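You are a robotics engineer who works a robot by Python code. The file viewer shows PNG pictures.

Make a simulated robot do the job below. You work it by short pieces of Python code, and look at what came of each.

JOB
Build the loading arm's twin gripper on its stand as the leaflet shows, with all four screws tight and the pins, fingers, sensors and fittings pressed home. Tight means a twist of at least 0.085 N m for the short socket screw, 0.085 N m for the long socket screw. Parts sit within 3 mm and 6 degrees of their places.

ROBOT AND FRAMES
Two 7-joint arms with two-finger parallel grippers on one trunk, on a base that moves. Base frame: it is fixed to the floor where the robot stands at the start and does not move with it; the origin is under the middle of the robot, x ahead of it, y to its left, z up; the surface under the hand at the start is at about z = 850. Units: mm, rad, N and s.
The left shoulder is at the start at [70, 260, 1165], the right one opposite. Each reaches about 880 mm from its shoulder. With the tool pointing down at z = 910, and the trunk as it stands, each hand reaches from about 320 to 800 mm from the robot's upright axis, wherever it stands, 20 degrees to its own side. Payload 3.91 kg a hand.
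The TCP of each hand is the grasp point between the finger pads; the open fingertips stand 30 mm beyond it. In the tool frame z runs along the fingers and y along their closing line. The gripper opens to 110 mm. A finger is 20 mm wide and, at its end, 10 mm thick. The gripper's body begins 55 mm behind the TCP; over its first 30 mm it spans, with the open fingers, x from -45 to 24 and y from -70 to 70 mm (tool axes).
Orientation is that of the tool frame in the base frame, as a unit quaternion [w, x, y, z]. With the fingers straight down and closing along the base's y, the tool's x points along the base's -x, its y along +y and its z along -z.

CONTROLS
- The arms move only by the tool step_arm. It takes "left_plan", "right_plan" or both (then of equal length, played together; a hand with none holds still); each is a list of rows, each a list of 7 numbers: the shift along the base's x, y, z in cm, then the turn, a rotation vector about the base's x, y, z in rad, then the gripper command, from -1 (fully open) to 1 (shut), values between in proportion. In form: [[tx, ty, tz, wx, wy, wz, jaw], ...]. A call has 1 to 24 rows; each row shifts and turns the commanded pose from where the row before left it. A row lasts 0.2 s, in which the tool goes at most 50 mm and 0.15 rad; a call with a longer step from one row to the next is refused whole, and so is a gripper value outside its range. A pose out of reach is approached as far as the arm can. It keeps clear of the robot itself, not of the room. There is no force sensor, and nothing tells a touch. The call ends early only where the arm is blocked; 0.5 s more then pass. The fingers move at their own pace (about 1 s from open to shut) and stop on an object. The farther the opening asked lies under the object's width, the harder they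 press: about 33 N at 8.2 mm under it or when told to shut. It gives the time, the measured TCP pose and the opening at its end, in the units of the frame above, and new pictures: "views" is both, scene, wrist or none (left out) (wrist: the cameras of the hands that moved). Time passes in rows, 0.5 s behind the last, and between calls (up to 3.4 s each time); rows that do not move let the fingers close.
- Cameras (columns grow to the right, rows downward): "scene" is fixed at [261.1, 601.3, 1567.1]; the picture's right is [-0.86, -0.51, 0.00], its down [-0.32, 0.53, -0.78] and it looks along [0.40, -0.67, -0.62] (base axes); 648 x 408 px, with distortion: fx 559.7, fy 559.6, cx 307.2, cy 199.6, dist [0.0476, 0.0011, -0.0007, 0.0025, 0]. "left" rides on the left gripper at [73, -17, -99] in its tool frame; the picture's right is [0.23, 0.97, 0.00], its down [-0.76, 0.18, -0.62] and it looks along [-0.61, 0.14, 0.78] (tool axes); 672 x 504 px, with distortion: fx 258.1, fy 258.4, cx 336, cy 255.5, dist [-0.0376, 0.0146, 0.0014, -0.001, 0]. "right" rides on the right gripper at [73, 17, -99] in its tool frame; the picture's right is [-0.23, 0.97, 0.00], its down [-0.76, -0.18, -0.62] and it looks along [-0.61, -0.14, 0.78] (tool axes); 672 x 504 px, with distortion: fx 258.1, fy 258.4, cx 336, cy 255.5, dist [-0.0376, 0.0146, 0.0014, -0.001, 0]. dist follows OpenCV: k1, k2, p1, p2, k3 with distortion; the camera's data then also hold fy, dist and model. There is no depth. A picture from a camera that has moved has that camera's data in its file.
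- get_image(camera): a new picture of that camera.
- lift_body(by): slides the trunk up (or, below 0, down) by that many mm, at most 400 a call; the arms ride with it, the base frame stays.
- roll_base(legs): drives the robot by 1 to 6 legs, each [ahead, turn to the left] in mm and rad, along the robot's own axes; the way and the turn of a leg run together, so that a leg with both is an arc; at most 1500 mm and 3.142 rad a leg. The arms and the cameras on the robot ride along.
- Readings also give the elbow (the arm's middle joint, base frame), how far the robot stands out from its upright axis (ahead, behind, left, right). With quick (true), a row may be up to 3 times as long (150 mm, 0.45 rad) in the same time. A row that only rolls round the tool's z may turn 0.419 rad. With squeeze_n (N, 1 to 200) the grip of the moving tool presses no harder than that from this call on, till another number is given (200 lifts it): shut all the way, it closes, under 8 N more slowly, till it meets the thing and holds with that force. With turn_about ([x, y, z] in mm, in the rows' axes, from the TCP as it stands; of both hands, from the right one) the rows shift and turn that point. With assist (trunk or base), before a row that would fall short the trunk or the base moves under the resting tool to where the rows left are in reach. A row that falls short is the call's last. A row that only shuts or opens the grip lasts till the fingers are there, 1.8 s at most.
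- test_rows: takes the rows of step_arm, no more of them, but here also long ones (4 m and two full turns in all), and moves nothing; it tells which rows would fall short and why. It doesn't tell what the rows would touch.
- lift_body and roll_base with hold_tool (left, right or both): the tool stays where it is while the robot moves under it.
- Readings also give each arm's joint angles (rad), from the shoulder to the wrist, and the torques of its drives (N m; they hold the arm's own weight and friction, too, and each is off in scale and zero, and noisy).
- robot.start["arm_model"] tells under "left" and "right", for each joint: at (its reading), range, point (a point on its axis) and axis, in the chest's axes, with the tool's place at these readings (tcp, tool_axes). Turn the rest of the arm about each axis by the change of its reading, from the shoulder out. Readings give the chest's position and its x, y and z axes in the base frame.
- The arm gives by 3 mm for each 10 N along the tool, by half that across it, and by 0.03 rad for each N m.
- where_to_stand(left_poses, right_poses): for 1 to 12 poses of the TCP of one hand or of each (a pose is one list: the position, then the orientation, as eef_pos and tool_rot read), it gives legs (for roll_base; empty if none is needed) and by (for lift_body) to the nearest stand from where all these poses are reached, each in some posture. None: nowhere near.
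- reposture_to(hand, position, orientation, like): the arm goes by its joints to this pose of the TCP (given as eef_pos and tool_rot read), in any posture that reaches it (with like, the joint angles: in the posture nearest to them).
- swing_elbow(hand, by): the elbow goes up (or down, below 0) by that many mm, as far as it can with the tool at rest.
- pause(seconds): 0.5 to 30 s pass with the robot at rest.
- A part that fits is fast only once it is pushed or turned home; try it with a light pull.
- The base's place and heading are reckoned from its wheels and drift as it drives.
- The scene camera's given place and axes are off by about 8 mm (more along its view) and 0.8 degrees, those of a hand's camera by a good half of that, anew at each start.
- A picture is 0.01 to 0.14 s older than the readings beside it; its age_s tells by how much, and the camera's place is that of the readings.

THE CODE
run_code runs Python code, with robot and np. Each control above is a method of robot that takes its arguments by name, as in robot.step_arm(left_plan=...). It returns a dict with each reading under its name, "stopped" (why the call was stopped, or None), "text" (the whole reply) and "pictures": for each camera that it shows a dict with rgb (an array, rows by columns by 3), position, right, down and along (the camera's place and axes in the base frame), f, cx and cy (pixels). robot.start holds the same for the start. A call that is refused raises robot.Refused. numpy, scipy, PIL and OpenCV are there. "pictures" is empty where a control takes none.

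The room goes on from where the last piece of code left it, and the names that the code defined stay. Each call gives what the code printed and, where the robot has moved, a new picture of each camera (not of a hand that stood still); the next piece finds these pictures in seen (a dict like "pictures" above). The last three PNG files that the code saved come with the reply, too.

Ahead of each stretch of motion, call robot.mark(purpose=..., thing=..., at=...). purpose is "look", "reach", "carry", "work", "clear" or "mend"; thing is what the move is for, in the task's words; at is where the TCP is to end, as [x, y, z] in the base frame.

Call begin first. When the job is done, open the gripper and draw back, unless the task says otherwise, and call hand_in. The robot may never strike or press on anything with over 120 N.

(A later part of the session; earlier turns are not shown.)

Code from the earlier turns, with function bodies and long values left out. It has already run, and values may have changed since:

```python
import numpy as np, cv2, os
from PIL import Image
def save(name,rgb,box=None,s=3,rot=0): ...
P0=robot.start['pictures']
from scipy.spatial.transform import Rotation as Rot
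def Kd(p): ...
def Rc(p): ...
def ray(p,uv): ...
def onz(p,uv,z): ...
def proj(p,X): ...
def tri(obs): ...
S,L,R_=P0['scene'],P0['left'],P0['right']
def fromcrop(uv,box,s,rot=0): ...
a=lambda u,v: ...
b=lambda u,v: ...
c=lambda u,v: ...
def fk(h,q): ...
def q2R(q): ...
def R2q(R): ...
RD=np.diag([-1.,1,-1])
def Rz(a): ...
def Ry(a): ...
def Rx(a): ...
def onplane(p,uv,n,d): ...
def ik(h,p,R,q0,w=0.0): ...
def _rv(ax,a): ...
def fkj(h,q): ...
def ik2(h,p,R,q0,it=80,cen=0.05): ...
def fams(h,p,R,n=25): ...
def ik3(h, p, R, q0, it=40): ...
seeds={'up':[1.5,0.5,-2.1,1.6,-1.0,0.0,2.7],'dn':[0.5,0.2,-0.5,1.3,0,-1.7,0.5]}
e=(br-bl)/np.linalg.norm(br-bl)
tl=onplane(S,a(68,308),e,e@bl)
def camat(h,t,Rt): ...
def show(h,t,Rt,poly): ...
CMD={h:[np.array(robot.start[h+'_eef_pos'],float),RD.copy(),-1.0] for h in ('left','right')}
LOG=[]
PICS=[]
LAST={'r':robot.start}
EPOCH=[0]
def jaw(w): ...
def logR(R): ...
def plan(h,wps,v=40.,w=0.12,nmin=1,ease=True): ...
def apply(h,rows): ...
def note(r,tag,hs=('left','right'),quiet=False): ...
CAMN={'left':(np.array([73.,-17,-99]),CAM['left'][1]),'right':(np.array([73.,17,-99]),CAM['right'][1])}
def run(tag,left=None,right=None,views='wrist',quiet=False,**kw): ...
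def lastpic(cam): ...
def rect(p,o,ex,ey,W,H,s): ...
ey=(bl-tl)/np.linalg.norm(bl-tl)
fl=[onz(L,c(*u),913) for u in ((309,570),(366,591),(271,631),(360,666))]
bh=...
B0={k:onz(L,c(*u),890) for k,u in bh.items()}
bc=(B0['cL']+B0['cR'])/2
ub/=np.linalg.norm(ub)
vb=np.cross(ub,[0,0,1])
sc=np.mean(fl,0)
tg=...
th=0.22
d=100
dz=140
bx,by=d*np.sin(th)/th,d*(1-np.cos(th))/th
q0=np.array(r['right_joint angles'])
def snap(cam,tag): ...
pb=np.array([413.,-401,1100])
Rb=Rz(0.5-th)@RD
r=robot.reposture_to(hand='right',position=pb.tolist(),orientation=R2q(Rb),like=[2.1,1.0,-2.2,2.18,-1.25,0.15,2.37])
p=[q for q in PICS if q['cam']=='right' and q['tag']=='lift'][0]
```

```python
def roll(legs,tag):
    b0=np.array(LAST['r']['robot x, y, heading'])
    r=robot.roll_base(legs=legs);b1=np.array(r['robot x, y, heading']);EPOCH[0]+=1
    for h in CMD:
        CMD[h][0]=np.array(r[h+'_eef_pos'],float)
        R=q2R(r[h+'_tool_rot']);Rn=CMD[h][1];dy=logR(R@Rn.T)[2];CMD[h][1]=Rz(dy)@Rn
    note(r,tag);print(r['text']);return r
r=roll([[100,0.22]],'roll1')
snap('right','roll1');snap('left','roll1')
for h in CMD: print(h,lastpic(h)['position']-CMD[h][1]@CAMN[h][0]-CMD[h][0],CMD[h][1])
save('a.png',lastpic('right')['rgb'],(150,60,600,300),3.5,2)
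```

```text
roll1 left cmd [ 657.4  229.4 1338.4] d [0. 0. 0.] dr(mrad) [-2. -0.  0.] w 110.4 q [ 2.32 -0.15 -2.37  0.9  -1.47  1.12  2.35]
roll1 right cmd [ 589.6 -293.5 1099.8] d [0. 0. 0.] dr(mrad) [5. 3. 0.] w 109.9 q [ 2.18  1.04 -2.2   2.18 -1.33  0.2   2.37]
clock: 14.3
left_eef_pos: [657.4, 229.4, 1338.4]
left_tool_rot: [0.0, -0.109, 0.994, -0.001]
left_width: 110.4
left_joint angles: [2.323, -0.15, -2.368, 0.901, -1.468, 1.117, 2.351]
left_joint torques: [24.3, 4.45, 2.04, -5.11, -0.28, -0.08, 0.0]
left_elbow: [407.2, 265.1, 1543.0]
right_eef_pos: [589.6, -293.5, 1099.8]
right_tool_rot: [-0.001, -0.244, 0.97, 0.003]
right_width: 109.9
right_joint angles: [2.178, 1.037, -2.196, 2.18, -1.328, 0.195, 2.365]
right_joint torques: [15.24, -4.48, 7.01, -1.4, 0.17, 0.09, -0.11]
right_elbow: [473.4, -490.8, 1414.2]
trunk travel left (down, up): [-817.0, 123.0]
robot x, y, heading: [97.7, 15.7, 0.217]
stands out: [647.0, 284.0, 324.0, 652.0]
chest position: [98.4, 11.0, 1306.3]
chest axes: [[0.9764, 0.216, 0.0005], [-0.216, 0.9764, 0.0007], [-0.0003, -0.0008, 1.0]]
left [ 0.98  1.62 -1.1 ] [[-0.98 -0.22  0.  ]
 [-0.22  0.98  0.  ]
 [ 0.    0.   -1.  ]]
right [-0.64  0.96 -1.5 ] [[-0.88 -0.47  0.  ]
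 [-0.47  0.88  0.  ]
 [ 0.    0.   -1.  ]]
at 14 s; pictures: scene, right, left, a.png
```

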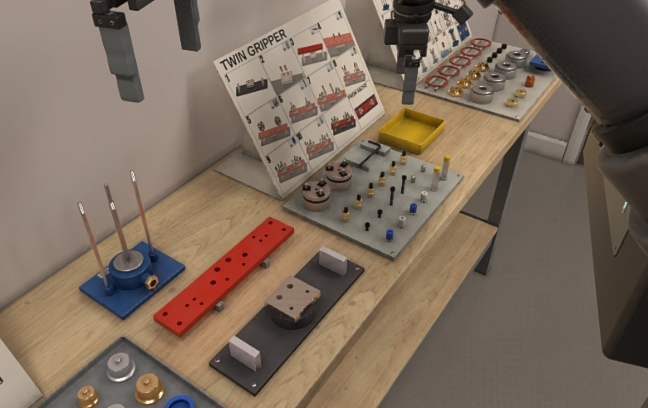

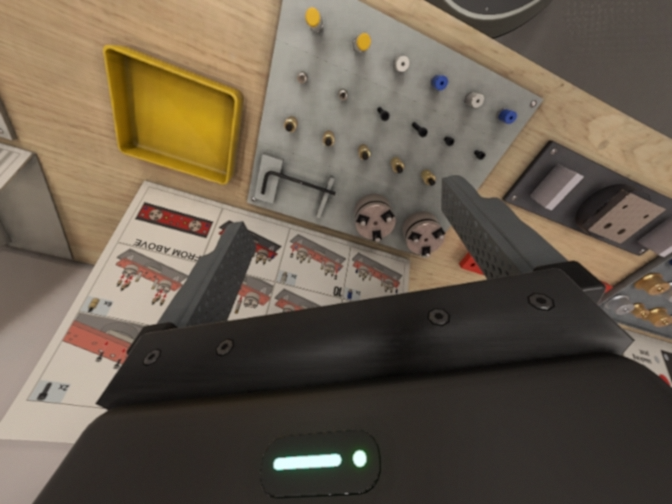

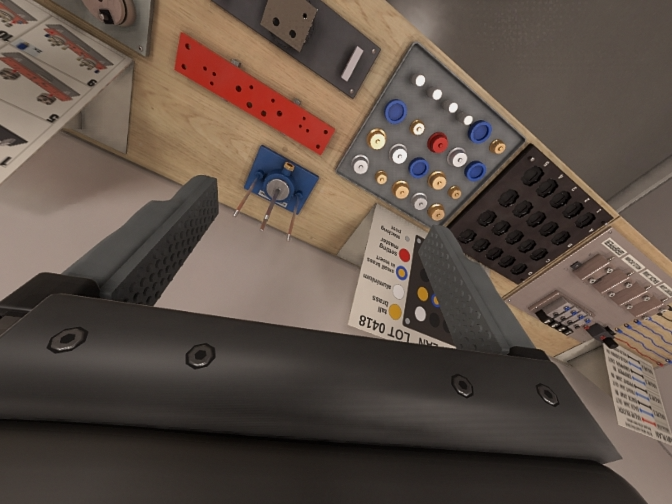

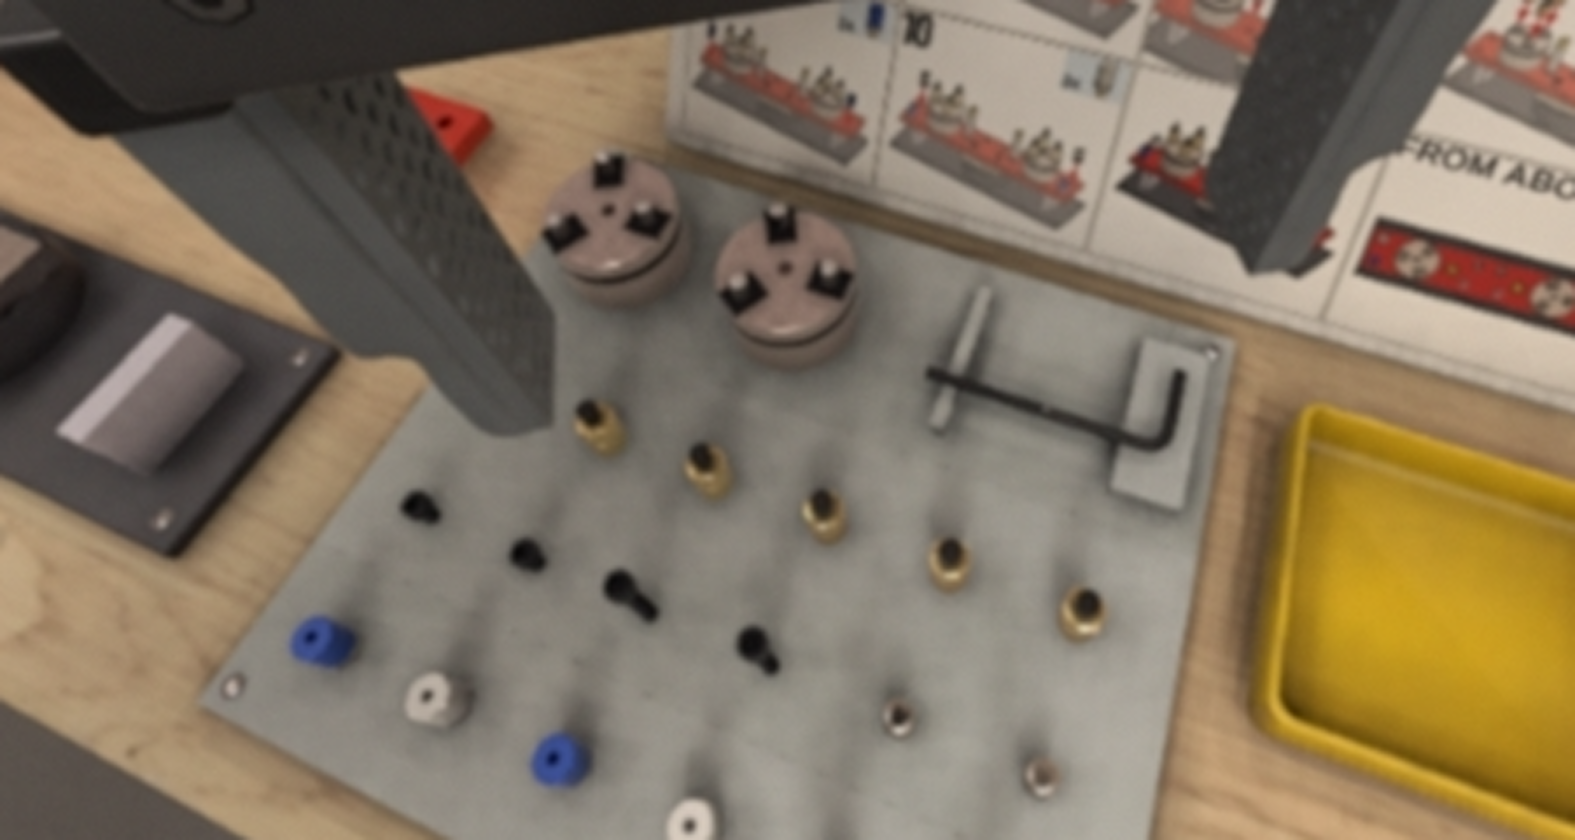

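```python
from scipy.sparse import lil_matrix
from scipy import ndimage as ndi
# ---- corrected camera model
CAL={'left':np.zeros(6),'right':np.zeros(6),'scene':np.zeros(6)}   # mount error: translation(cam axes), rotation
EP={0:np.zeros(3),1:np.zeros(3)}   # epoch -> world(epoch 1)
def epT(x): 
    R=Rz(x[2]);c0=np.array([580.,0,0]);return R,c0-R@c0+np.array([x[0],x[1],0])
def cor(p,cal=None,ep=None,dv=None):
    cal=CAL[p['cam']] if cal is None else cal
    R=Rc(p);o=np.array(p['position'],float)
    o=o+R@cal[:3];R=R@Rot.from_rotvec(cal[3:]).as_matrix()
    if p['cam']!='scene':
        Q,t=epT(EP[p['epoch']] if ep is None else ep);o=Q@o+t;R=Q@R
        dv=p.get('dv') if dv is None else dv
        if dv is not None: o=o+dv[:3];R=Rot.from_rotvec(dv[3:]).as_matrix()@R
    q=dict(p);q['position']=o;q['right'],q['down'],q['along']=R.T;return q
def fproj(p,X,R=None):
    c=(X-p['position'])@(np.array([p['right'],p['down'],p['along']]).T if R is None else R)
    x=c[...,0]/c[...,2];y=c[...,1]/c[...,2];k1,k2,p1,p2,_=p['dist'];r2=x*x+y*y;f=1+k1*r2+k2*r2*r2
    return np.stack([p['f']*(x*f+2*p1*x*y+p2*(r2+2*x*x))+p['cx'],p['fy']*(y*f+p1*(r2+2*y*y)+2*p2*x*y)+p['cy']],-1),c[...,2]
MASK={}
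m=np.zeros((504,672),np.uint8);cv2.fillPoly(m,[np.array([(0,504),(0,430),(92,400),(125,330),(160,315),(195,255),(228,217),(248,217),(261,247),(233,314),(482,274),(437,212),(438,172),(468,172),(485,190),(505,196),(565,255),(585,258),(612,285),(640,340),(672,380),(672,504)])],1);MASK['right']=m==0
m=np.zeros((504,672),np.uint8);cv2.fillPoly(m,[np.array([(0,504),(0,290),(30,270),(60,268),(145,195),(170,193),(195,170),(222,172),(224,215),(162,298),(450,342),(414,250),(428,220),(452,222),(495,270),(530,340),(555,350),(590,400),(626,462),(672,500),(672,504)])],1);MASK['left']=m==0
MASK['scene']=np.ones((408,648),bool)
def gray(p):
    if 'g' not in p: p['g']=p['rgb'].astype(np.float32).mean(2)
    return p['g']
def patch(q,X,ex,ey,half,res,img=None):
    n=int(round(half/res));a_=np.arange(-n,n+1)*res;u,v=np.meshgrid(a_,a_)
    uv,z=fproj(q,X+u[...,None]*ex+v[...,None]*ey);H,W=q['rgb'].shape[:2]
    ok=(z>20).all() and uv[...,0].min()>1 and uv[...,1].min()>1 and uv[...,0].max()<W-2 and uv[...,1].max()<H-2
    if not ok: return None,None
    im=cv2.remap(q['rgb'].astype(np.float32).mean(2) if img is None else img,uv[...,0].astype(np.float32),uv[...,1].astype(np.float32),cv2.INTER_CUBIC)
    return im,uv
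def subpix(M):
    j,i=np.unravel_index(M.argmax(),M.shape)
    if i in(0,M.shape[1]-1) or j in(0,M.shape[0]-1): return None
    gx=(M[j,i+1]-M[j,i-1])/2;gy=(M[j+1,i]-M[j-1,i])/2
    Hh=np.array([[M[j,i+1]+M[j,i-1]-2*M[j,i],(M[j+1,i+1]+M[j-1,i-1]-M[j+1,i-1]-M[j-1,i+1])/4],[0,M[j+1,i]+M[j-1,i]-2*M[j,i]]]);Hh[1,0]=Hh[0,1]
    ev=np.linalg.eigvalsh(-Hh)
    if ev[0]<=0: return None
    dd=-np.linalg.solve(Hh,[gx,gy])
    if np.abs(dd).max()>1.2: return None
    return np.array([i,j])+dd,M[j,i],ev
def bp(im,s1,s2): return cv2.GaussianBlur(im,(0,0),s1)-cv2.GaussianBlur(im,(0,0),s2)
def track(lm,p,search,thr=0.8):
    q=cor(p);res=lm['res']
    im,uv=patch(q,lm['X'],lm['ex'],lm['ey'],lm['half']+search,res,gray(p))
    if im is None: return None
    n=int(round(search/res));core=uv[n:-n,n:-n]
    if not MASK[p['cam']][core[...,1].astype(int),core[...,0].astype(int)].all(): return None
    c_=uv.shape[0]//2;Jm=np.c_[uv[c_,c_+1]-uv[c_,c_],uv[c_+1,c_]-uv[c_,c_]]/res
    if np.linalg.svd(Jm)[1][1]<lm.get('minres',0.35): return None
    M=cv2.matchTemplate(bp(im,0.8/res,5/res),lm['T'],cv2.TM_CCOEFF_NORMED);s=subpix(M)
    if s is None or s[1]<thr or s[2][0]<0.08*s[2][1]: return None
    dd=(s[0]-n)*res
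    return fproj(q,lm['X']+dd[0]*lm['ex']+dd[1]*lm['ey'])[0]
LM=[]
def newlms(pi,o,ex,ey,W,H,half,res,nmax,okf=None,kind='',ql=0.05):
    p=PICS[pi];q=cor(p);im=rect(q,o,ex,ey,W,H,1.0).astype(np.float32).mean(2)
    cs=cv2.goodFeaturesToTrack(bp(im,1.2,5),nmax*4,ql,half*1.3,blockSize=int(half));k=0
    for u,v in cs.reshape(-1,2):
        X=o+(u+.5)*ex+(v+.5)*ey
        if okf is not None and not okf(X): continue
        T,uv=patch(q,X,ex,ey,half+4,res,gray(p))
        if T is None or not MASK[p['cam']][uv[...,1].astype(int),uv[...,0].astype(int)].all(): continue
        n=int(round(4/res));LM.append(dict(X=X,ex=ex,ey=ey,half=half,res=res,T=bp(T,0.8/res,5/res)[n:-n,n:-n].copy(),obs={pi:fproj(q,X)[0]},ref=pi,kind=kind));k+=1
        if k>=nmax: break
    return k
for i,p in enumerate(PICS): print(i,p['cam'],p['tag'],p['epoch'],p['position'])
```

```text
0 left start 0 [ 521.4   77.9 1296.6]
1 right start 0 [ 401.4 -400.6 1303.2]
2 scene start 0 [ 261.1  601.3 1567.1]
3 right leaf1 0 [ 619.6 -315.  1079.7]
4 right leaf1b 0 [ 619.6 -315.  1079.7]
5 right leaf2 0 [ 591.8 -342.1 1030.5]
6 right lift 0 [ 592.8 -344.3 1169.1]
7 left lift 0 [ 522.    76.2 1435.1]
8 scene lift 0 [ 261.1  601.3 1567.1]
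9 right repost 0 [ 338.7 -404.5 1199.8]
10 scene repost 0 [ 261.1  601.3 1567.1]
11 left repost 0 [ 521.8   77.1 1434.9]
12 scene roll1 1 [ 261.1  601.3 1567.1]
13 right roll1 1 [ 516.6 -312.1 1197.3]
14 left roll1 1 [ 590.8  198.6 1436.3]
at 14 s; pictures: none, as the robot has not moved
```

```python
EX,EY=np.array([1.,0,0]),np.array([0,1.,0])
def blob(p,X,rad,search=6,sign=-1,res=0.25,ch=None):
    """centre of a dark (sign -1) or bright disc of radius rad on the level plane through X -> pixel"""
    q=cor(p);img=gray(p) if ch is None else ch(p['rgb'].astype(np.float32))
    half=rad+2.0
    im,uv=patch(q,X,EX,EY,half+search,res,img)
    if im is None: return None
    n=int(round(half/res));a_=np.arange(-n,n+1)*res;rr=np.hypot(*np.meshgrid(a_,a_))
    T=(sign*np.clip((rad-rr)/0.8+.5,0,1)).astype(np.float32)
    M=cv2.matchTemplate(im,T,cv2.TM_CCOEFF_NORMED);s=subpix(M)
    if s is None or s[1]<0.6: return None
    dd=(s[0]-(M.shape[0]-1)/2)*res;u=fproj(q,X+dd[0]*EX+dd[1]*EY)[0]
    m=int(round(search/res));c_=uv[int(s[0][1]):int(s[0][1])+2*n+1,int(s[0][0]):int(s[0][0])+2*n+1]
    if not MASK[p['cam']][c_[...,1].astype(int),c_[...,0].astype(int)].all(): return None
    return u
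def BA(views,sv=(0.4,0.0012),free_dv=True,verbose=True,lms=None):
    lms=[l for l in (LM if lms is None else lms) if sum(i in views for i in l['obs'])>=2]
    cams=['left','right','scene'];eps=[e_ for e_ in EP if e_!=1];vs=[i for i in views if PICS[i]['cam']!='scene']
    o1=18;o2=o1+3*len(eps);o3=o2+6*len(vs)
    x0=np.r_[np.concatenate([CAL[c_] for c_ in cams]),np.concatenate([EP[e_] for e_ in eps]),np.concatenate([PICS[i].get('dv',np.zeros(6)) for i in vs]),np.concatenate([l['X'] for l in lms])]
    ob={i:([k for k,l in enumerate(lms) if i in l['obs']]) for i in views}
    uv={i:np.array([lms[k]['obs'][i] for k in ob[i]]).reshape(-1,2) for i in views}
    ww={i:np.array([1/lms[k].get('sig',0.25) for k in ob[i]]).reshape(-1,1) for i in views}
    pri=np.r_[[3]*3,[.006]*3,[3]*3,[.006]*3,[8]*3,[.015]*3,np.tile([6,6,.012],len(eps)),np.tile([sv[0]]*3+[sv[1]]*3,len(vs))]
    def f(x):
        X=x[o3:].reshape(-1,3);out=[]
        for i in views:
            p=PICS[i];ci=cams.index(p['cam'])
            ep=x[o1+3*eps.index(p['epoch']):][:3] if p['epoch'] in eps else np.zeros(3)
            dv=x[o2+6*vs.index(i):][:6] if i in vs else None
            out.append(((fproj(cor(p,x[6*ci:6*ci+6],ep,dv),X[ob[i]])[0]-uv[i])*ww[i]).ravel())
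        return np.r_[np.concatenate(out),x[:o3]/pri]
    x=x0.copy();nl_=len(lms);stp=np.where(pri<0.1,1e-6,1e-4)
    rowlm=np.concatenate([np.repeat(ob[i],2) for i in views]).astype(int);nr=len(rowlm)
    for it in range(8):
        r0=f(x);J=np.zeros((len(r0),len(x)))
        for k in range(o2):
            y=x.copy();y[k]+=stp[k];J[:,k]=(f(y)-r0)/stp[k]
        rowv=np.concatenate([np.full(2*len(ob[i]),vs.index(i) if i in vs else -1) for i in views]).astype(int)
        for k in range(6):
            y=x.copy();y[o2+k:o3:6]+=stp[o2+k];dd=(f(y)-r0)/stp[o2+k];sel=np.where(rowv>=0)[0];J[sel,o2+6*rowv[sel]+k]=dd[sel]
        J[nr+np.arange(o3),np.arange(o3)]=1/pri
        for k in range(3):
            y=x.copy();y[o3+k::3]+=1e-4;dd=(f(y)-r0)/1e-4;J[np.arange(nr),o3+3*rowlm+k]=dd[:nr]
        w=np.ones(len(r0));e2=np.repeat(np.hypot(r0[:nr:2],r0[1:nr:2]),2);w[:nr]=1/(1+(e2/(2.5 if it>1 else 20))**2)
        Hs=J.T@(J*w[:,None])+1e-6*np.eye(len(x));dx=-np.linalg.solve(Hs,J.T@(w*r0));x+=dx
        if it>2 and np.abs(dx).max()<0.02: break
    sd=np.sqrt(np.diag(np.linalg.inv(Hs)))
    for k,c_ in enumerate(cams): CAL[c_]=x[6*k:6*k+6].copy()
    for k,e_ in enumerate(eps): EP[e_]=x[o1+3*k:o1+3*k+3].copy()
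    for k,i in enumerate(vs): PICS[i]['dv']=x[o2+6*k:o2+6*k+6].copy()
    for k,l in enumerate(lms): l['X']=x[o3+3*k:o3+3*k+3].copy();l['sd']=sd[o3+3*k:o3+3*k+3]
    sc_=np.array([1,1,1,1e3,1e3,1e3])
    if verbose:
        for k,c_ in enumerate(cams): print(c_,CAL[c_]*sc_,'sd',sd[6*k:6*k+6]*sc_)
        print({e_:EP[e_]*[1,1,1e3] for e_ in eps})
        for i in views:
            if not ob[i]: continue
            er=np.linalg.norm(fproj(cor(PICS[i]),np.array([lms[k]['X'] for k in ob[i]]))[0]-uv[i],axis=1)
            print(i,PICS[i]['cam'],PICS[i]['tag'],len(er),'med %.2f max %.2f'%(np.median(er),er.max()),PICS[i].get('dv',np.zeros(6))*sc_)
def trackall(views,search,thr=0.8,redo=True):
    for l in LM:
        for i in views:
            if i==l.get('ref') or (not redo and i in l['obs']) or i>l.get('until',1e9) or i<l.get('since',-1): continue
            if 'T' in l: u=track(l,PICS[i],search,thr)
            elif 'rad' in l: u=blob(PICS[i],l['X'],l['rad'],min(search,l.get('search',6)),l.get('sign',-1),ch=l.get('ch'))
            else: continue
            if u is not None: l['obs'][i]=u
            else: l['obs'].pop(i,None)
LM.clear()
print(newlms(5,tl+110*ey,e,ey,424,185,13,0.5,50,kind='leaf'),newlms(3,tl,e,ey,424,130,13,0.5,30,kind='leaf'))
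red=lambda im:im[...,0]
for k,v in B0.items():
    LM.append(dict(X=v.copy(),rad=4.0 if k[0] in 'sp' else 3.3 if k[0] in 'fn' else 2.6,obs={},kind='bar',name=k,ch=red,search=7))
for k,v,rd in zip(('hpL','hpR','hkL','hkR'),fl,(4,4,2.6,2.6)): LM.append(dict(X=v.copy(),rad=rd,obs={},kind='fl',name=k,search=8))
V=[0,1,4,5,6,7,8,9,11,13,14]
for l in LM:
    if l.get('ref')==3: l['ref']=4;l['obs']={4:l['obs'][3]}
trackall(V,12,0.75);BA(V)
```

```text
37 20
left [-0.18 -3.03  1.8  -4.66  3.32  4.21] sd [2.34 1.87 2.34 3.12 3.56 2.79]
right [-1.03  2.49 -1.09  3.7   0.27  4.61] sd [2.14 1.43 0.93 2.63 1.54 2.03]
scene [  1.94   2.56 -10.87  -5.4   -0.42  15.24] sd [3.98 4.96 3.75 4.88 4.51 4.88]
{0: array([-0.51,  2.  ,  3.89])}
0 left start 20 med 0.08 max 0.19 [-0.24 -0.13 -0.11 -0.42  0.82  0.83]
1 right start 29 med 0.06 max 0.18 [ 0.04  0.   -0.14 -0.33  0.38  0.42]
4 right leaf1b 25 med 0.02 max 0.07 [ 0.46 -0.29  0.33 -0.25 -0.75 -0.4 ]
5 right leaf2 33 med 0.03 max 0.13 [-0.05 -0.51 -0.38  0.13  0.71 -0.72]
6 right lift 32 med 0.03 max 0.07 [-0.54  0.69 -0.02  0.89  0.94  0.99]
7 left lift 20 med 0.07 max 0.27 [ 0.18  0.06 -0.08 -0.   -0.53 -0.27]
8 scene lift 20 med 0.05 max 0.15 [0. 0. 0. 0. 0. 0.]
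11 left repost 20 med 0.09 max 0.24 [ 0.13  0.19  0.22  0.71 -0.94 -0.28]
13 right roll1 26 med 0.07 max 0.21 [ 0.09  0.11  0.26  0.4  -0.98  0.02]
14 left roll1 18 med 0.11 max 0.29 [-0.07 -0.14 -0.08 -0.15  0.51 -0.34]
at 14 s; pictures: none, as the robot has not moved
```

```python
PSI=np.pi/2-0.093;RW=Rz(PSI)@RD
p=cor(PICS[13]);cc=lambda u,v:fromcrop((u,v),(150,60,600,300),3.5,2)
print(tri([(p,cc(1043,778)),(cor(PICS[1]),b(1124,676)),(cor(PICS[2]),a(1116,832))]))
print(tri([(p,cc(899,718)),(cor(PICS[1]),b(1008,690)),(cor(PICS[2]),a(1066,884))]))
for l in LM:
    if 'name' in l: print(l['name'],l['X'],l.get('sd'),list(l['obs']))
t=np.array([540,-340,990.])
rows=plan('right',[(t,RW,jaw(24))]);print(robot.test_rows(right_plan=rows)['text'])
robot.mark(purpose='reach',thing='pin',at=[540,-342,912])
r=run('pin1a',right=rows)
save('a.png',lastpic('right')['rgb'],(170,0,620,290),3.5,2)
```

```text
(array([ 540.7 , -341.54,  884.21]), [3.59, 0.45, 1.37])
(array([ 544.8 , -296.59,  884.92]), [2.81, 0.43, 1.37])
farL [741.63 232.12 887.59] [2.05 2.92 2.42] [0, 7, 8, 11, 14]
nearL [710.   235.13 887.39] [2.02 2.88 2.4 ] [0, 7, 8, 11, 14]
dLo [722.79 201.91 887.92] [2.04 2.86 2.41] [0, 7, 8, 11, 14]
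cL [721.25 186.   887.6 ] [2.04 2.84 2.42] [0, 7, 8, 11, 14]
dLn [705.39 187.57 887.54] [2.02 2.83 2.41] [0, 7, 8, 11, 14]
sL [717.15 142.45 887.44] [2.06 2.8  2.45] [0, 7, 8, 11, 14]
pL [729.6  115.24 887.22] [2.08 2.78 2.4 ] [0, 1, 7, 8, 11, 14]
pR [726.89  87.48 887.36] [2.11 2.76 2.43] [0, 1, 7, 8, 11, 14]
kL [701.43 124.98 887.59] [2.06 2.77 2.46] [0, 7, 8, 11, 14]
kR [697.71  83.31 887.13] [2.06 2.73 2.41] [0, 1, 7, 8, 11, 14]
sR [709.7   63.11 887.31] [2.11 2.73 2.45] [0, 1, 7, 8, 11, 14]
cR [705.55  19.67 887.67] [2.16 2.69 2.53] [0, 1, 7, 8, 11, 14]
dRf [721.39  18.2  887.77] [2.2  2.7  2.54] [0, 1, 7, 8, 11, 14]
dRo [704.07   3.87 887.72] [2.18 2.68 2.56] [0, 1, 7, 8, 11, 14]
farR [716.62 -29.21 888.15] [2.27 2.65 2.64] [0, 1, 7, 8, 11, 14]
nearR [685.17 -26.29 888.01] [2.2  2.64 2.61] [0, 1, 7, 8, 11, 14]
hpL [595.85 127.9  904.63] [1.97 2.65 2.51] [0, 7, 8, 11, 14]
hpR [593.27 100.25 905.05] [1.99 2.62 2.56] [0, 7, 8, 11, 14]
hkL [567.87 137.33 904.72] [1.96 2.65 2.55] [0, 7, 8, 11]
hkR [563.79  95.82 905.08] [1.99 2.61 2.64] [0, 7, 8, 11]
every row is in reach
pin1a right cmd [ 540. -340.  990.] d [-0.8  0.8 -0.9] dr(mrad) [3. 3. 1.] w 24.1 q [ 1.92  1.22 -2.25  2.23 -1.22 -0.12  1.26] camd [0.31 0.21 0.9 ]
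at 17 s; pictures: scene, right, a.png
```

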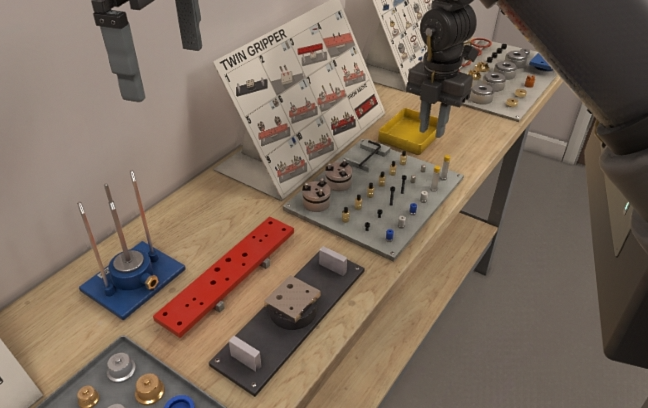

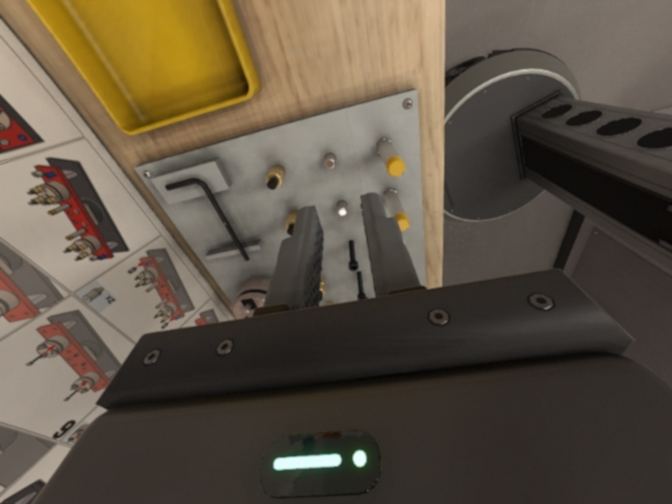

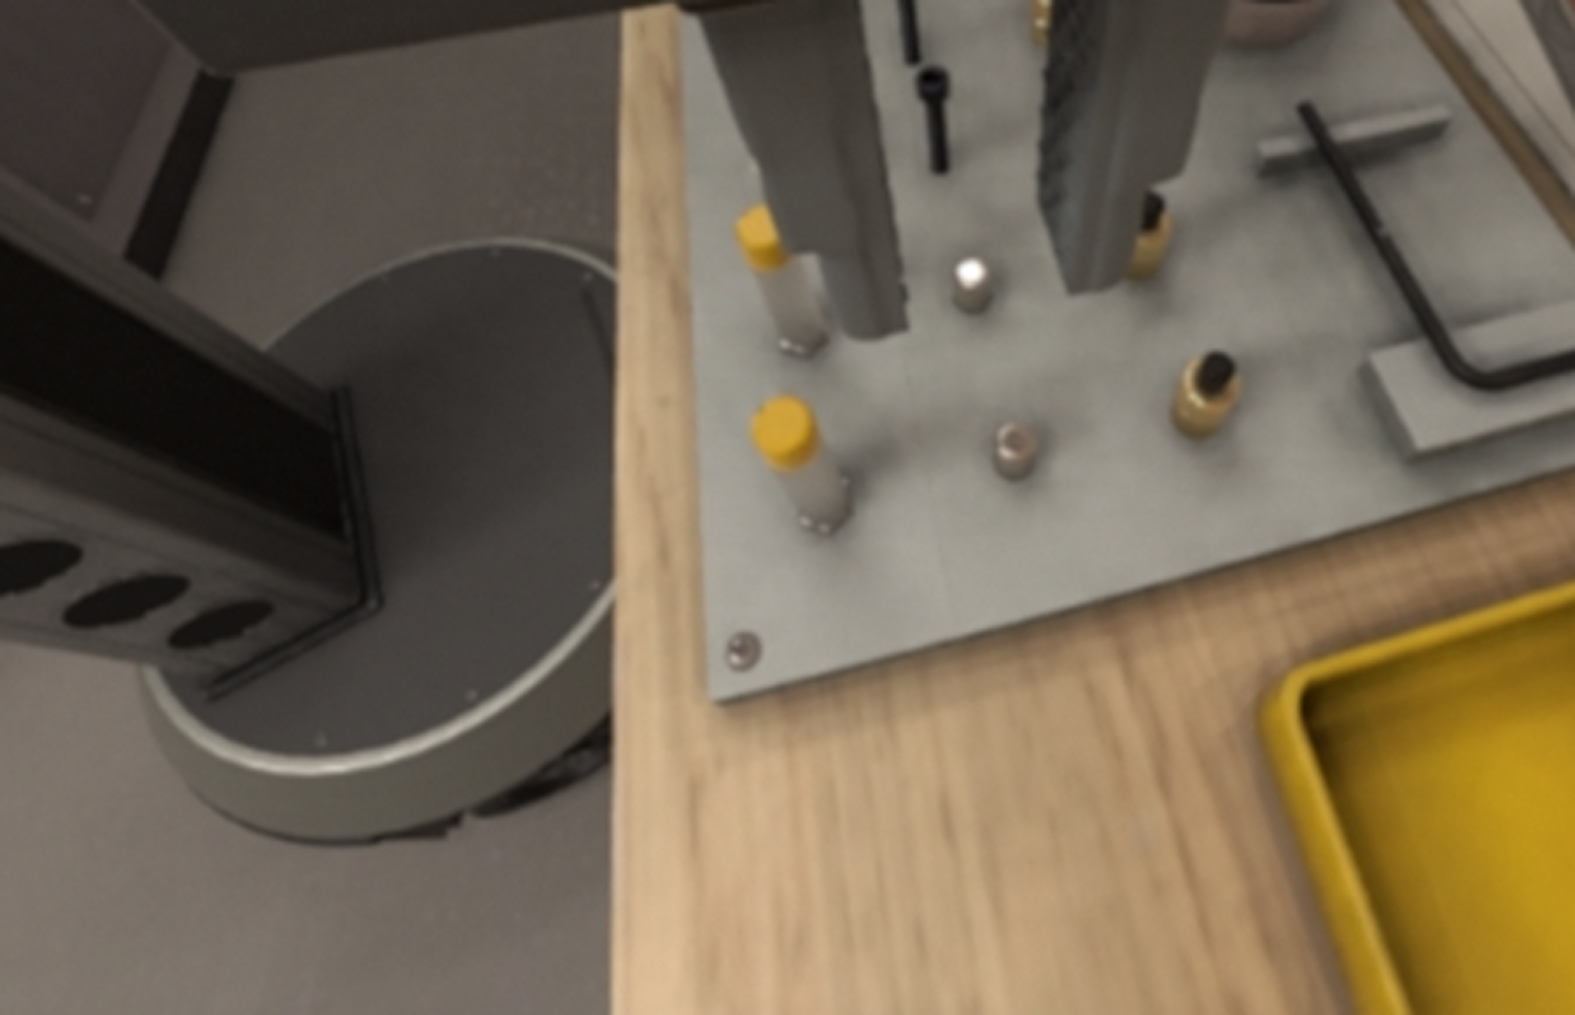

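```python
BODY={}
m=np.zeros((504,672),np.uint8);cv2.fillPoly(m,[np.array([(0,504),(0,440),(92,400),(135,328),(556,264),(640,335),(672,380),(672,504)])],1);BODY['right']=m
m=np.zeros((504,672),np.uint8);cv2.fillPoly(m,[np.array([(0,504),(0,325),(50,288),(575,355),(626,462),(672,500),(672,504)])],1);BODY['left']=m
def toolcam(h):
    """camera dict in the tool frame (calibrated)"""
    o,Q=CAMN[h];q=dict(P0[h]);cal=CAL[h];R=Q@Rot.from_rotvec(cal[3:]).as_matrix();q['position']=o+Q@cal[:3];q['right'],q['down'],q['along']=R.T;return q
def toolpose(p):
    """tool pose in world from the localised picture"""
    q=cor(p);tc=toolcam(p['cam']);R=Rc(q)@Rc(tc).T;return q['position']-R@tc['position'],R
def getmask(p):
    if 'mask' in p: return p['mask']
    h=p['cam']
    if h=='scene': return MASK['scene']
    w=p['read'][h+'_width']/2;tc=toolcam(h);m=BODY[h].copy()
    for s in (-1,1):
        for bx_ in ([(x,s*y,z) for x in (-13,13) for y in (w-2,w+13) for z in (0,33)],[(x,s*y,z) for x in (-14,14) for y in (w-2,w+20) for z in (-58,10)],[(x,s*y,z) for x in (-17,17) for y in (w-2,w+26) for z in (-60,-40)]):
            u=fproj(tc,np.array(bx_,float))[0];cv2.fillConvexPoly(m,cv2.convexHull(u.astype(np.int32)),1)
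    p['mask']=cv2.dilate(m,np.ones((5,5),np.uint8))==0;return p['mask']
import inspect
def track(lm,p,search,thr=0.8):
    q=cor(p);res=lm['res']
    im,uv=patch(q,lm['X'],lm['ex'],lm['ey'],lm['half']+search,res,gray(p))
    if im is None: return None
    n=int(round(search/res));core=uv[n:-n,n:-n]
    if not getmask(p)[core[...,1].astype(int),core[...,0].astype(int)].all(): return None
    c_=uv.shape[0]//2;Jm=np.c_[uv[c_,c_+1]-uv[c_,c_],uv[c_+1,c_]-uv[c_,c_]]/res
    if np.linalg.svd(Jm)[1][1]<lm.get('minres',0.35): return None
    M=cv2.matchTemplate(bp(im,0.8/res,lm.get('s2',5)/res),lm['T'],cv2.TM_CCOEFF_NORMED);s=subpix(M)
    if s is None or s[1]<thr or s[2][0]<lm.get('iso',0.08)*s[2][1]: return None
    dd=(s[0]-n)*res
    return fproj(q,lm['X']+dd[0]*lm['ex']+dd[1]*lm['ey'])[0]
def blob(p,X,rad,search=6,sign=-1,res=0.25,ch=None):
    q=cor(p);img=gray(p) if ch is None else ch(p['rgb'].astype(np.float32))
    half=rad+2.0
    im,uv=patch(q,X,EX,EY,half+search,res,img)
    if im is None: return None
    n=int(round(half/res));a_=np.arange(-n,n+1)*res;rr=np.hypot(*np.meshgrid(a_,a_))
    T=(sign*np.clip((rad-rr)/0.8+.5,0,1)).astype(np.float32)
    M=cv2.matchTemplate(im,T,cv2.TM_CCOEFF_NORMED);s=subpix(M)
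    if s is None or s[1]<0.6: return None
    dd=(s[0]-(M.shape[0]-1)/2)*res;u=fproj(q,X+dd[0]*EX+dd[1]*EY)[0]
    c_=uv[int(s[0][1]):int(s[0][1])+2*n+1,int(s[0][0]):int(s[0][0])+2*n+1]
    if not getmask(p)[c_[...,1].astype(int),c_[...,0].astype(int)].all(): return None
    return u
V=[0,1,4,5,6,7,8,9,11,13,14,15]
trackall([15],8,0.75);BA(V,verbose=False)
# table height by plane sweep
for (i,j,X) in ((13,15,(520,-420)),(13,1,(520,-420)),(0,7,(800,20)),(0,14,(800,20)),(0,8,(800,20)),(9,15,(500,-420))):
    sc=[];zs=np.arange(850,876,1.)
    for z in zs:
        A_=patch(cor(PICS[i]),np.r_[X,z],EX,EY,28,0.7)[0];B_=patch(cor(PICS[j]),np.r_[X,z],EX,EY,28,0.7)[0]
        sc.append(np.corrcoef(bp(A_,1.5,6).ravel(),bp(B_,1.5,6).ravel())[0,1] if A_ is not None and B_ is not None else 0)
    print(i,j,zs[np.argmax(sc)],max(sc))
ims=[rect(cor(PICS[i]),np.array([900,330,862.]),-EY,-EX,900,480,1.5) for i in (0,15)]
Image.fromarray(np.vstack(ims)).save('a.png')
im=PICS[15]['rgb'].copy();im[~getmask(PICS[15])]//=2;save('b.png',im,None,1.5)
```

```text
13 15 850.0 0
13 1 850.0 0
0 7 860.0 0.9285148591427258
0 14 861.0 0.9390224187767381
0 8 861.0 0.9518528231551223
9 15 850.0 0
at 17 s; pictures: a.png, b.png
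```

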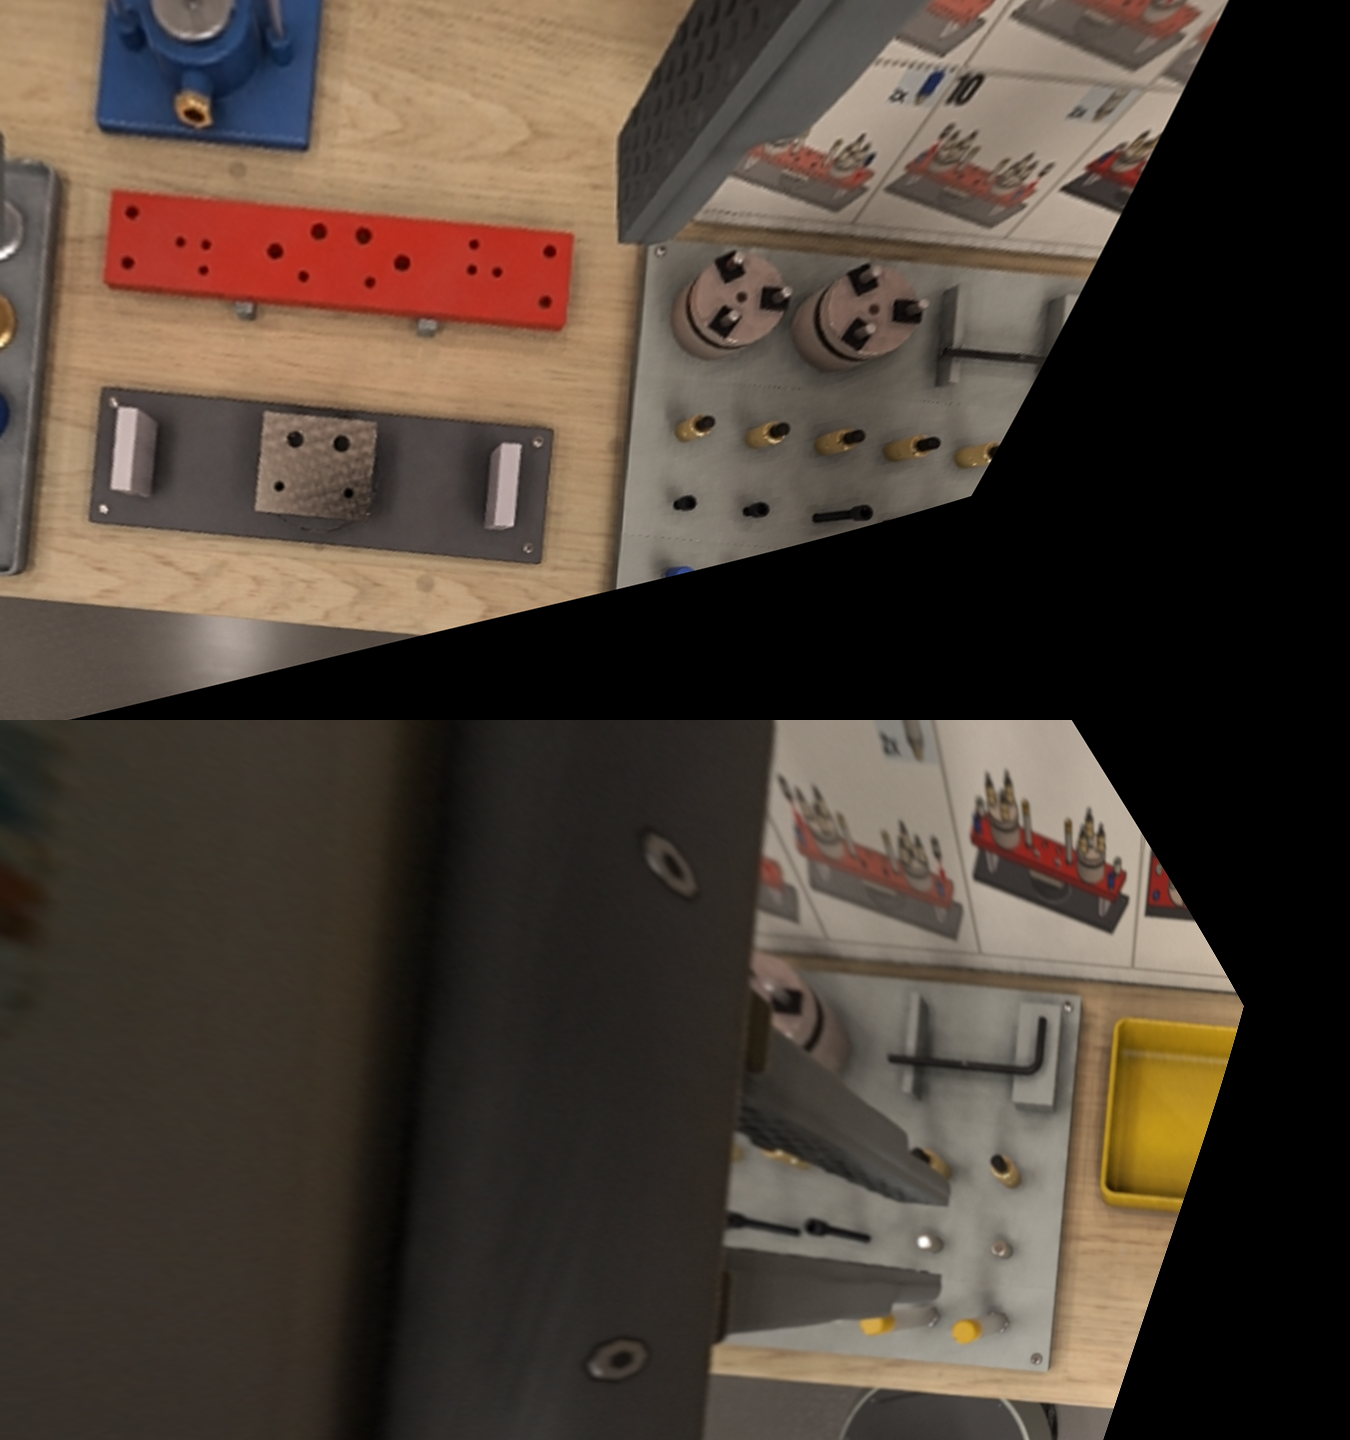

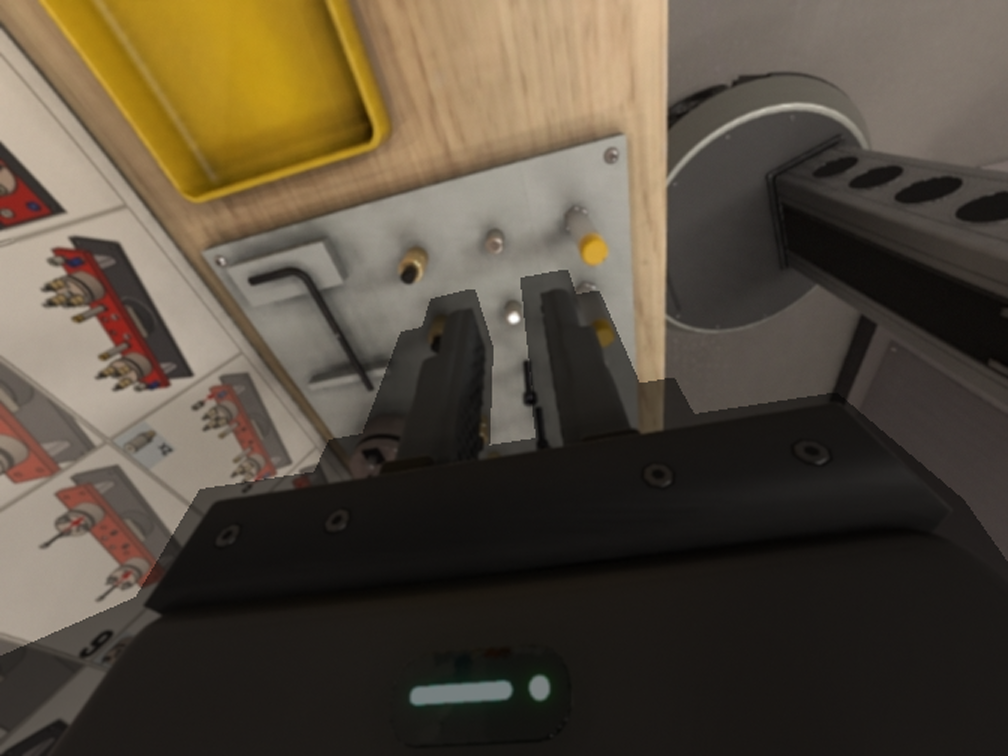

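```python
def crop(p,cx,cy,hw,hh,s,pts=None,lines=None,gam=1.0,rot=True,grid=0):
    x0,y0=int(cx-hw),int(cy-hh)
    M=np.array([[s,0,(-x0+.5)*s-.5],[0,s,(-y0+.5)*s-.5]],float)
    im=cv2.warpAffine(p['rgb'],M,(int(2*hw*s),int(2*hh*s)),flags=cv2.INTER_CUBIC)
    if gam!=1: im=(255*(im/255.)**gam).astype(np.uint8)
    tf=lambda u:((np.array(u,float).reshape(-1,2)-[x0,y0]+.5)*s-.5)
    for ln in (lines or []):
        col=(0,255,0)
        if isinstance(ln,tuple): ln,col=ln
        cv2.polylines(im,[np.round(tf(ln)*16).astype(np.int32)],False,col,1,cv2.LINE_AA,4)
    for u in (pts if pts is not None else []):
        cv2.drawMarker(im,tuple(np.round(tf(u)[0]).astype(int).tolist()),(255,0,255),cv2.MARKER_CROSS,9,1)
    if grid:
        for x in range((x0//grid+1)*grid,x0+2*hw,grid):
            X=int(tf((x,0))[0,0]);cv2.line(im,(X,0),(X,8),(255,255,0),1);cv2.putText(im,str(x),(X-12,20),0,0.4,(255,255,0),1)
        for y in range((y0//grid+1)*grid,y0+2*hh,grid):
            Y=int(tf((0,y))[0,1]);cv2.line(im,(0,Y),(8,Y),(255,255,0),1);cv2.putText(im,str(y),(10,Y+4),0,0.4,(255,255,0),1)
        return im
    return np.ascontiguousarray(np.rot90(im,2)) if rot else im
def fingerlines(h,w):
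    tc=toolcam(h);o=[]
    for s in (-1,1):
        y0,y1=s*w/2,s*(w/2+10)
        o.append(fproj(tc,np.array([(10,y0,0),(10,y0,30),(10,y1,30),(10,y1,0)],float))[0])
        o.append(fproj(tc,np.array([(10,y0,30),(-10,y0,30),(-10,y0,0)],float))[0])
    return o
def out(name,ims,cols=None):
    cols=cols or len(ims);H=max(i.shape[0] for i in ims);W=max(i.shape[1] for i in ims)
    ims=[np.pad(i,((0,H-i.shape[0]+2),(0,W-i.shape[1]+2),(0,0))) for i in ims];ims+=[ims[0]*0]*(-len(ims)%cols)
    Image.fromarray(np.vstack([np.hstack(ims[i:i+cols]) for i in range(0,len(ims),cols)])).save(name)
print(CAL)
out('a.png',[crop(PICS[6],235,245,32,32,11,lines=fingerlines('right',109.9),gam=.6,grid=10),crop(PICS[5],460,200,32,32,11,lines=fingerlines('right',109.9),gam=.6,grid=10),crop(PICS[15],305,228,32,32,11,lines=fingerlines('right',24.1),gam=.6,grid=10),crop(PICS[15],378,215,32,32,11,lines=fingerlines('right',24.1),gam=.6,grid=10)],2)
out('b.png',[crop(PICS[14],200,200,32,32,11,lines=fingerlines('left',110.4),gam=.6,grid=10),crop(PICS[7],440,245,32,32,11,lines=fingerlines('left',110.4),gam=.6,grid=10)],2)
```

```text
{'left': array([-1.06, -1.99,  2.07, -0.01,  0.  ,  0.  ]), 'right': array([-1.51,  3.54,  0.04,  0.  ,  0.  ,  0.01]), 'scene': array([ 1.15,  2.05, -9.79, -0.  , -0.  ,  0.02])}
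at 17 s; pictures: a.png, b.png
```

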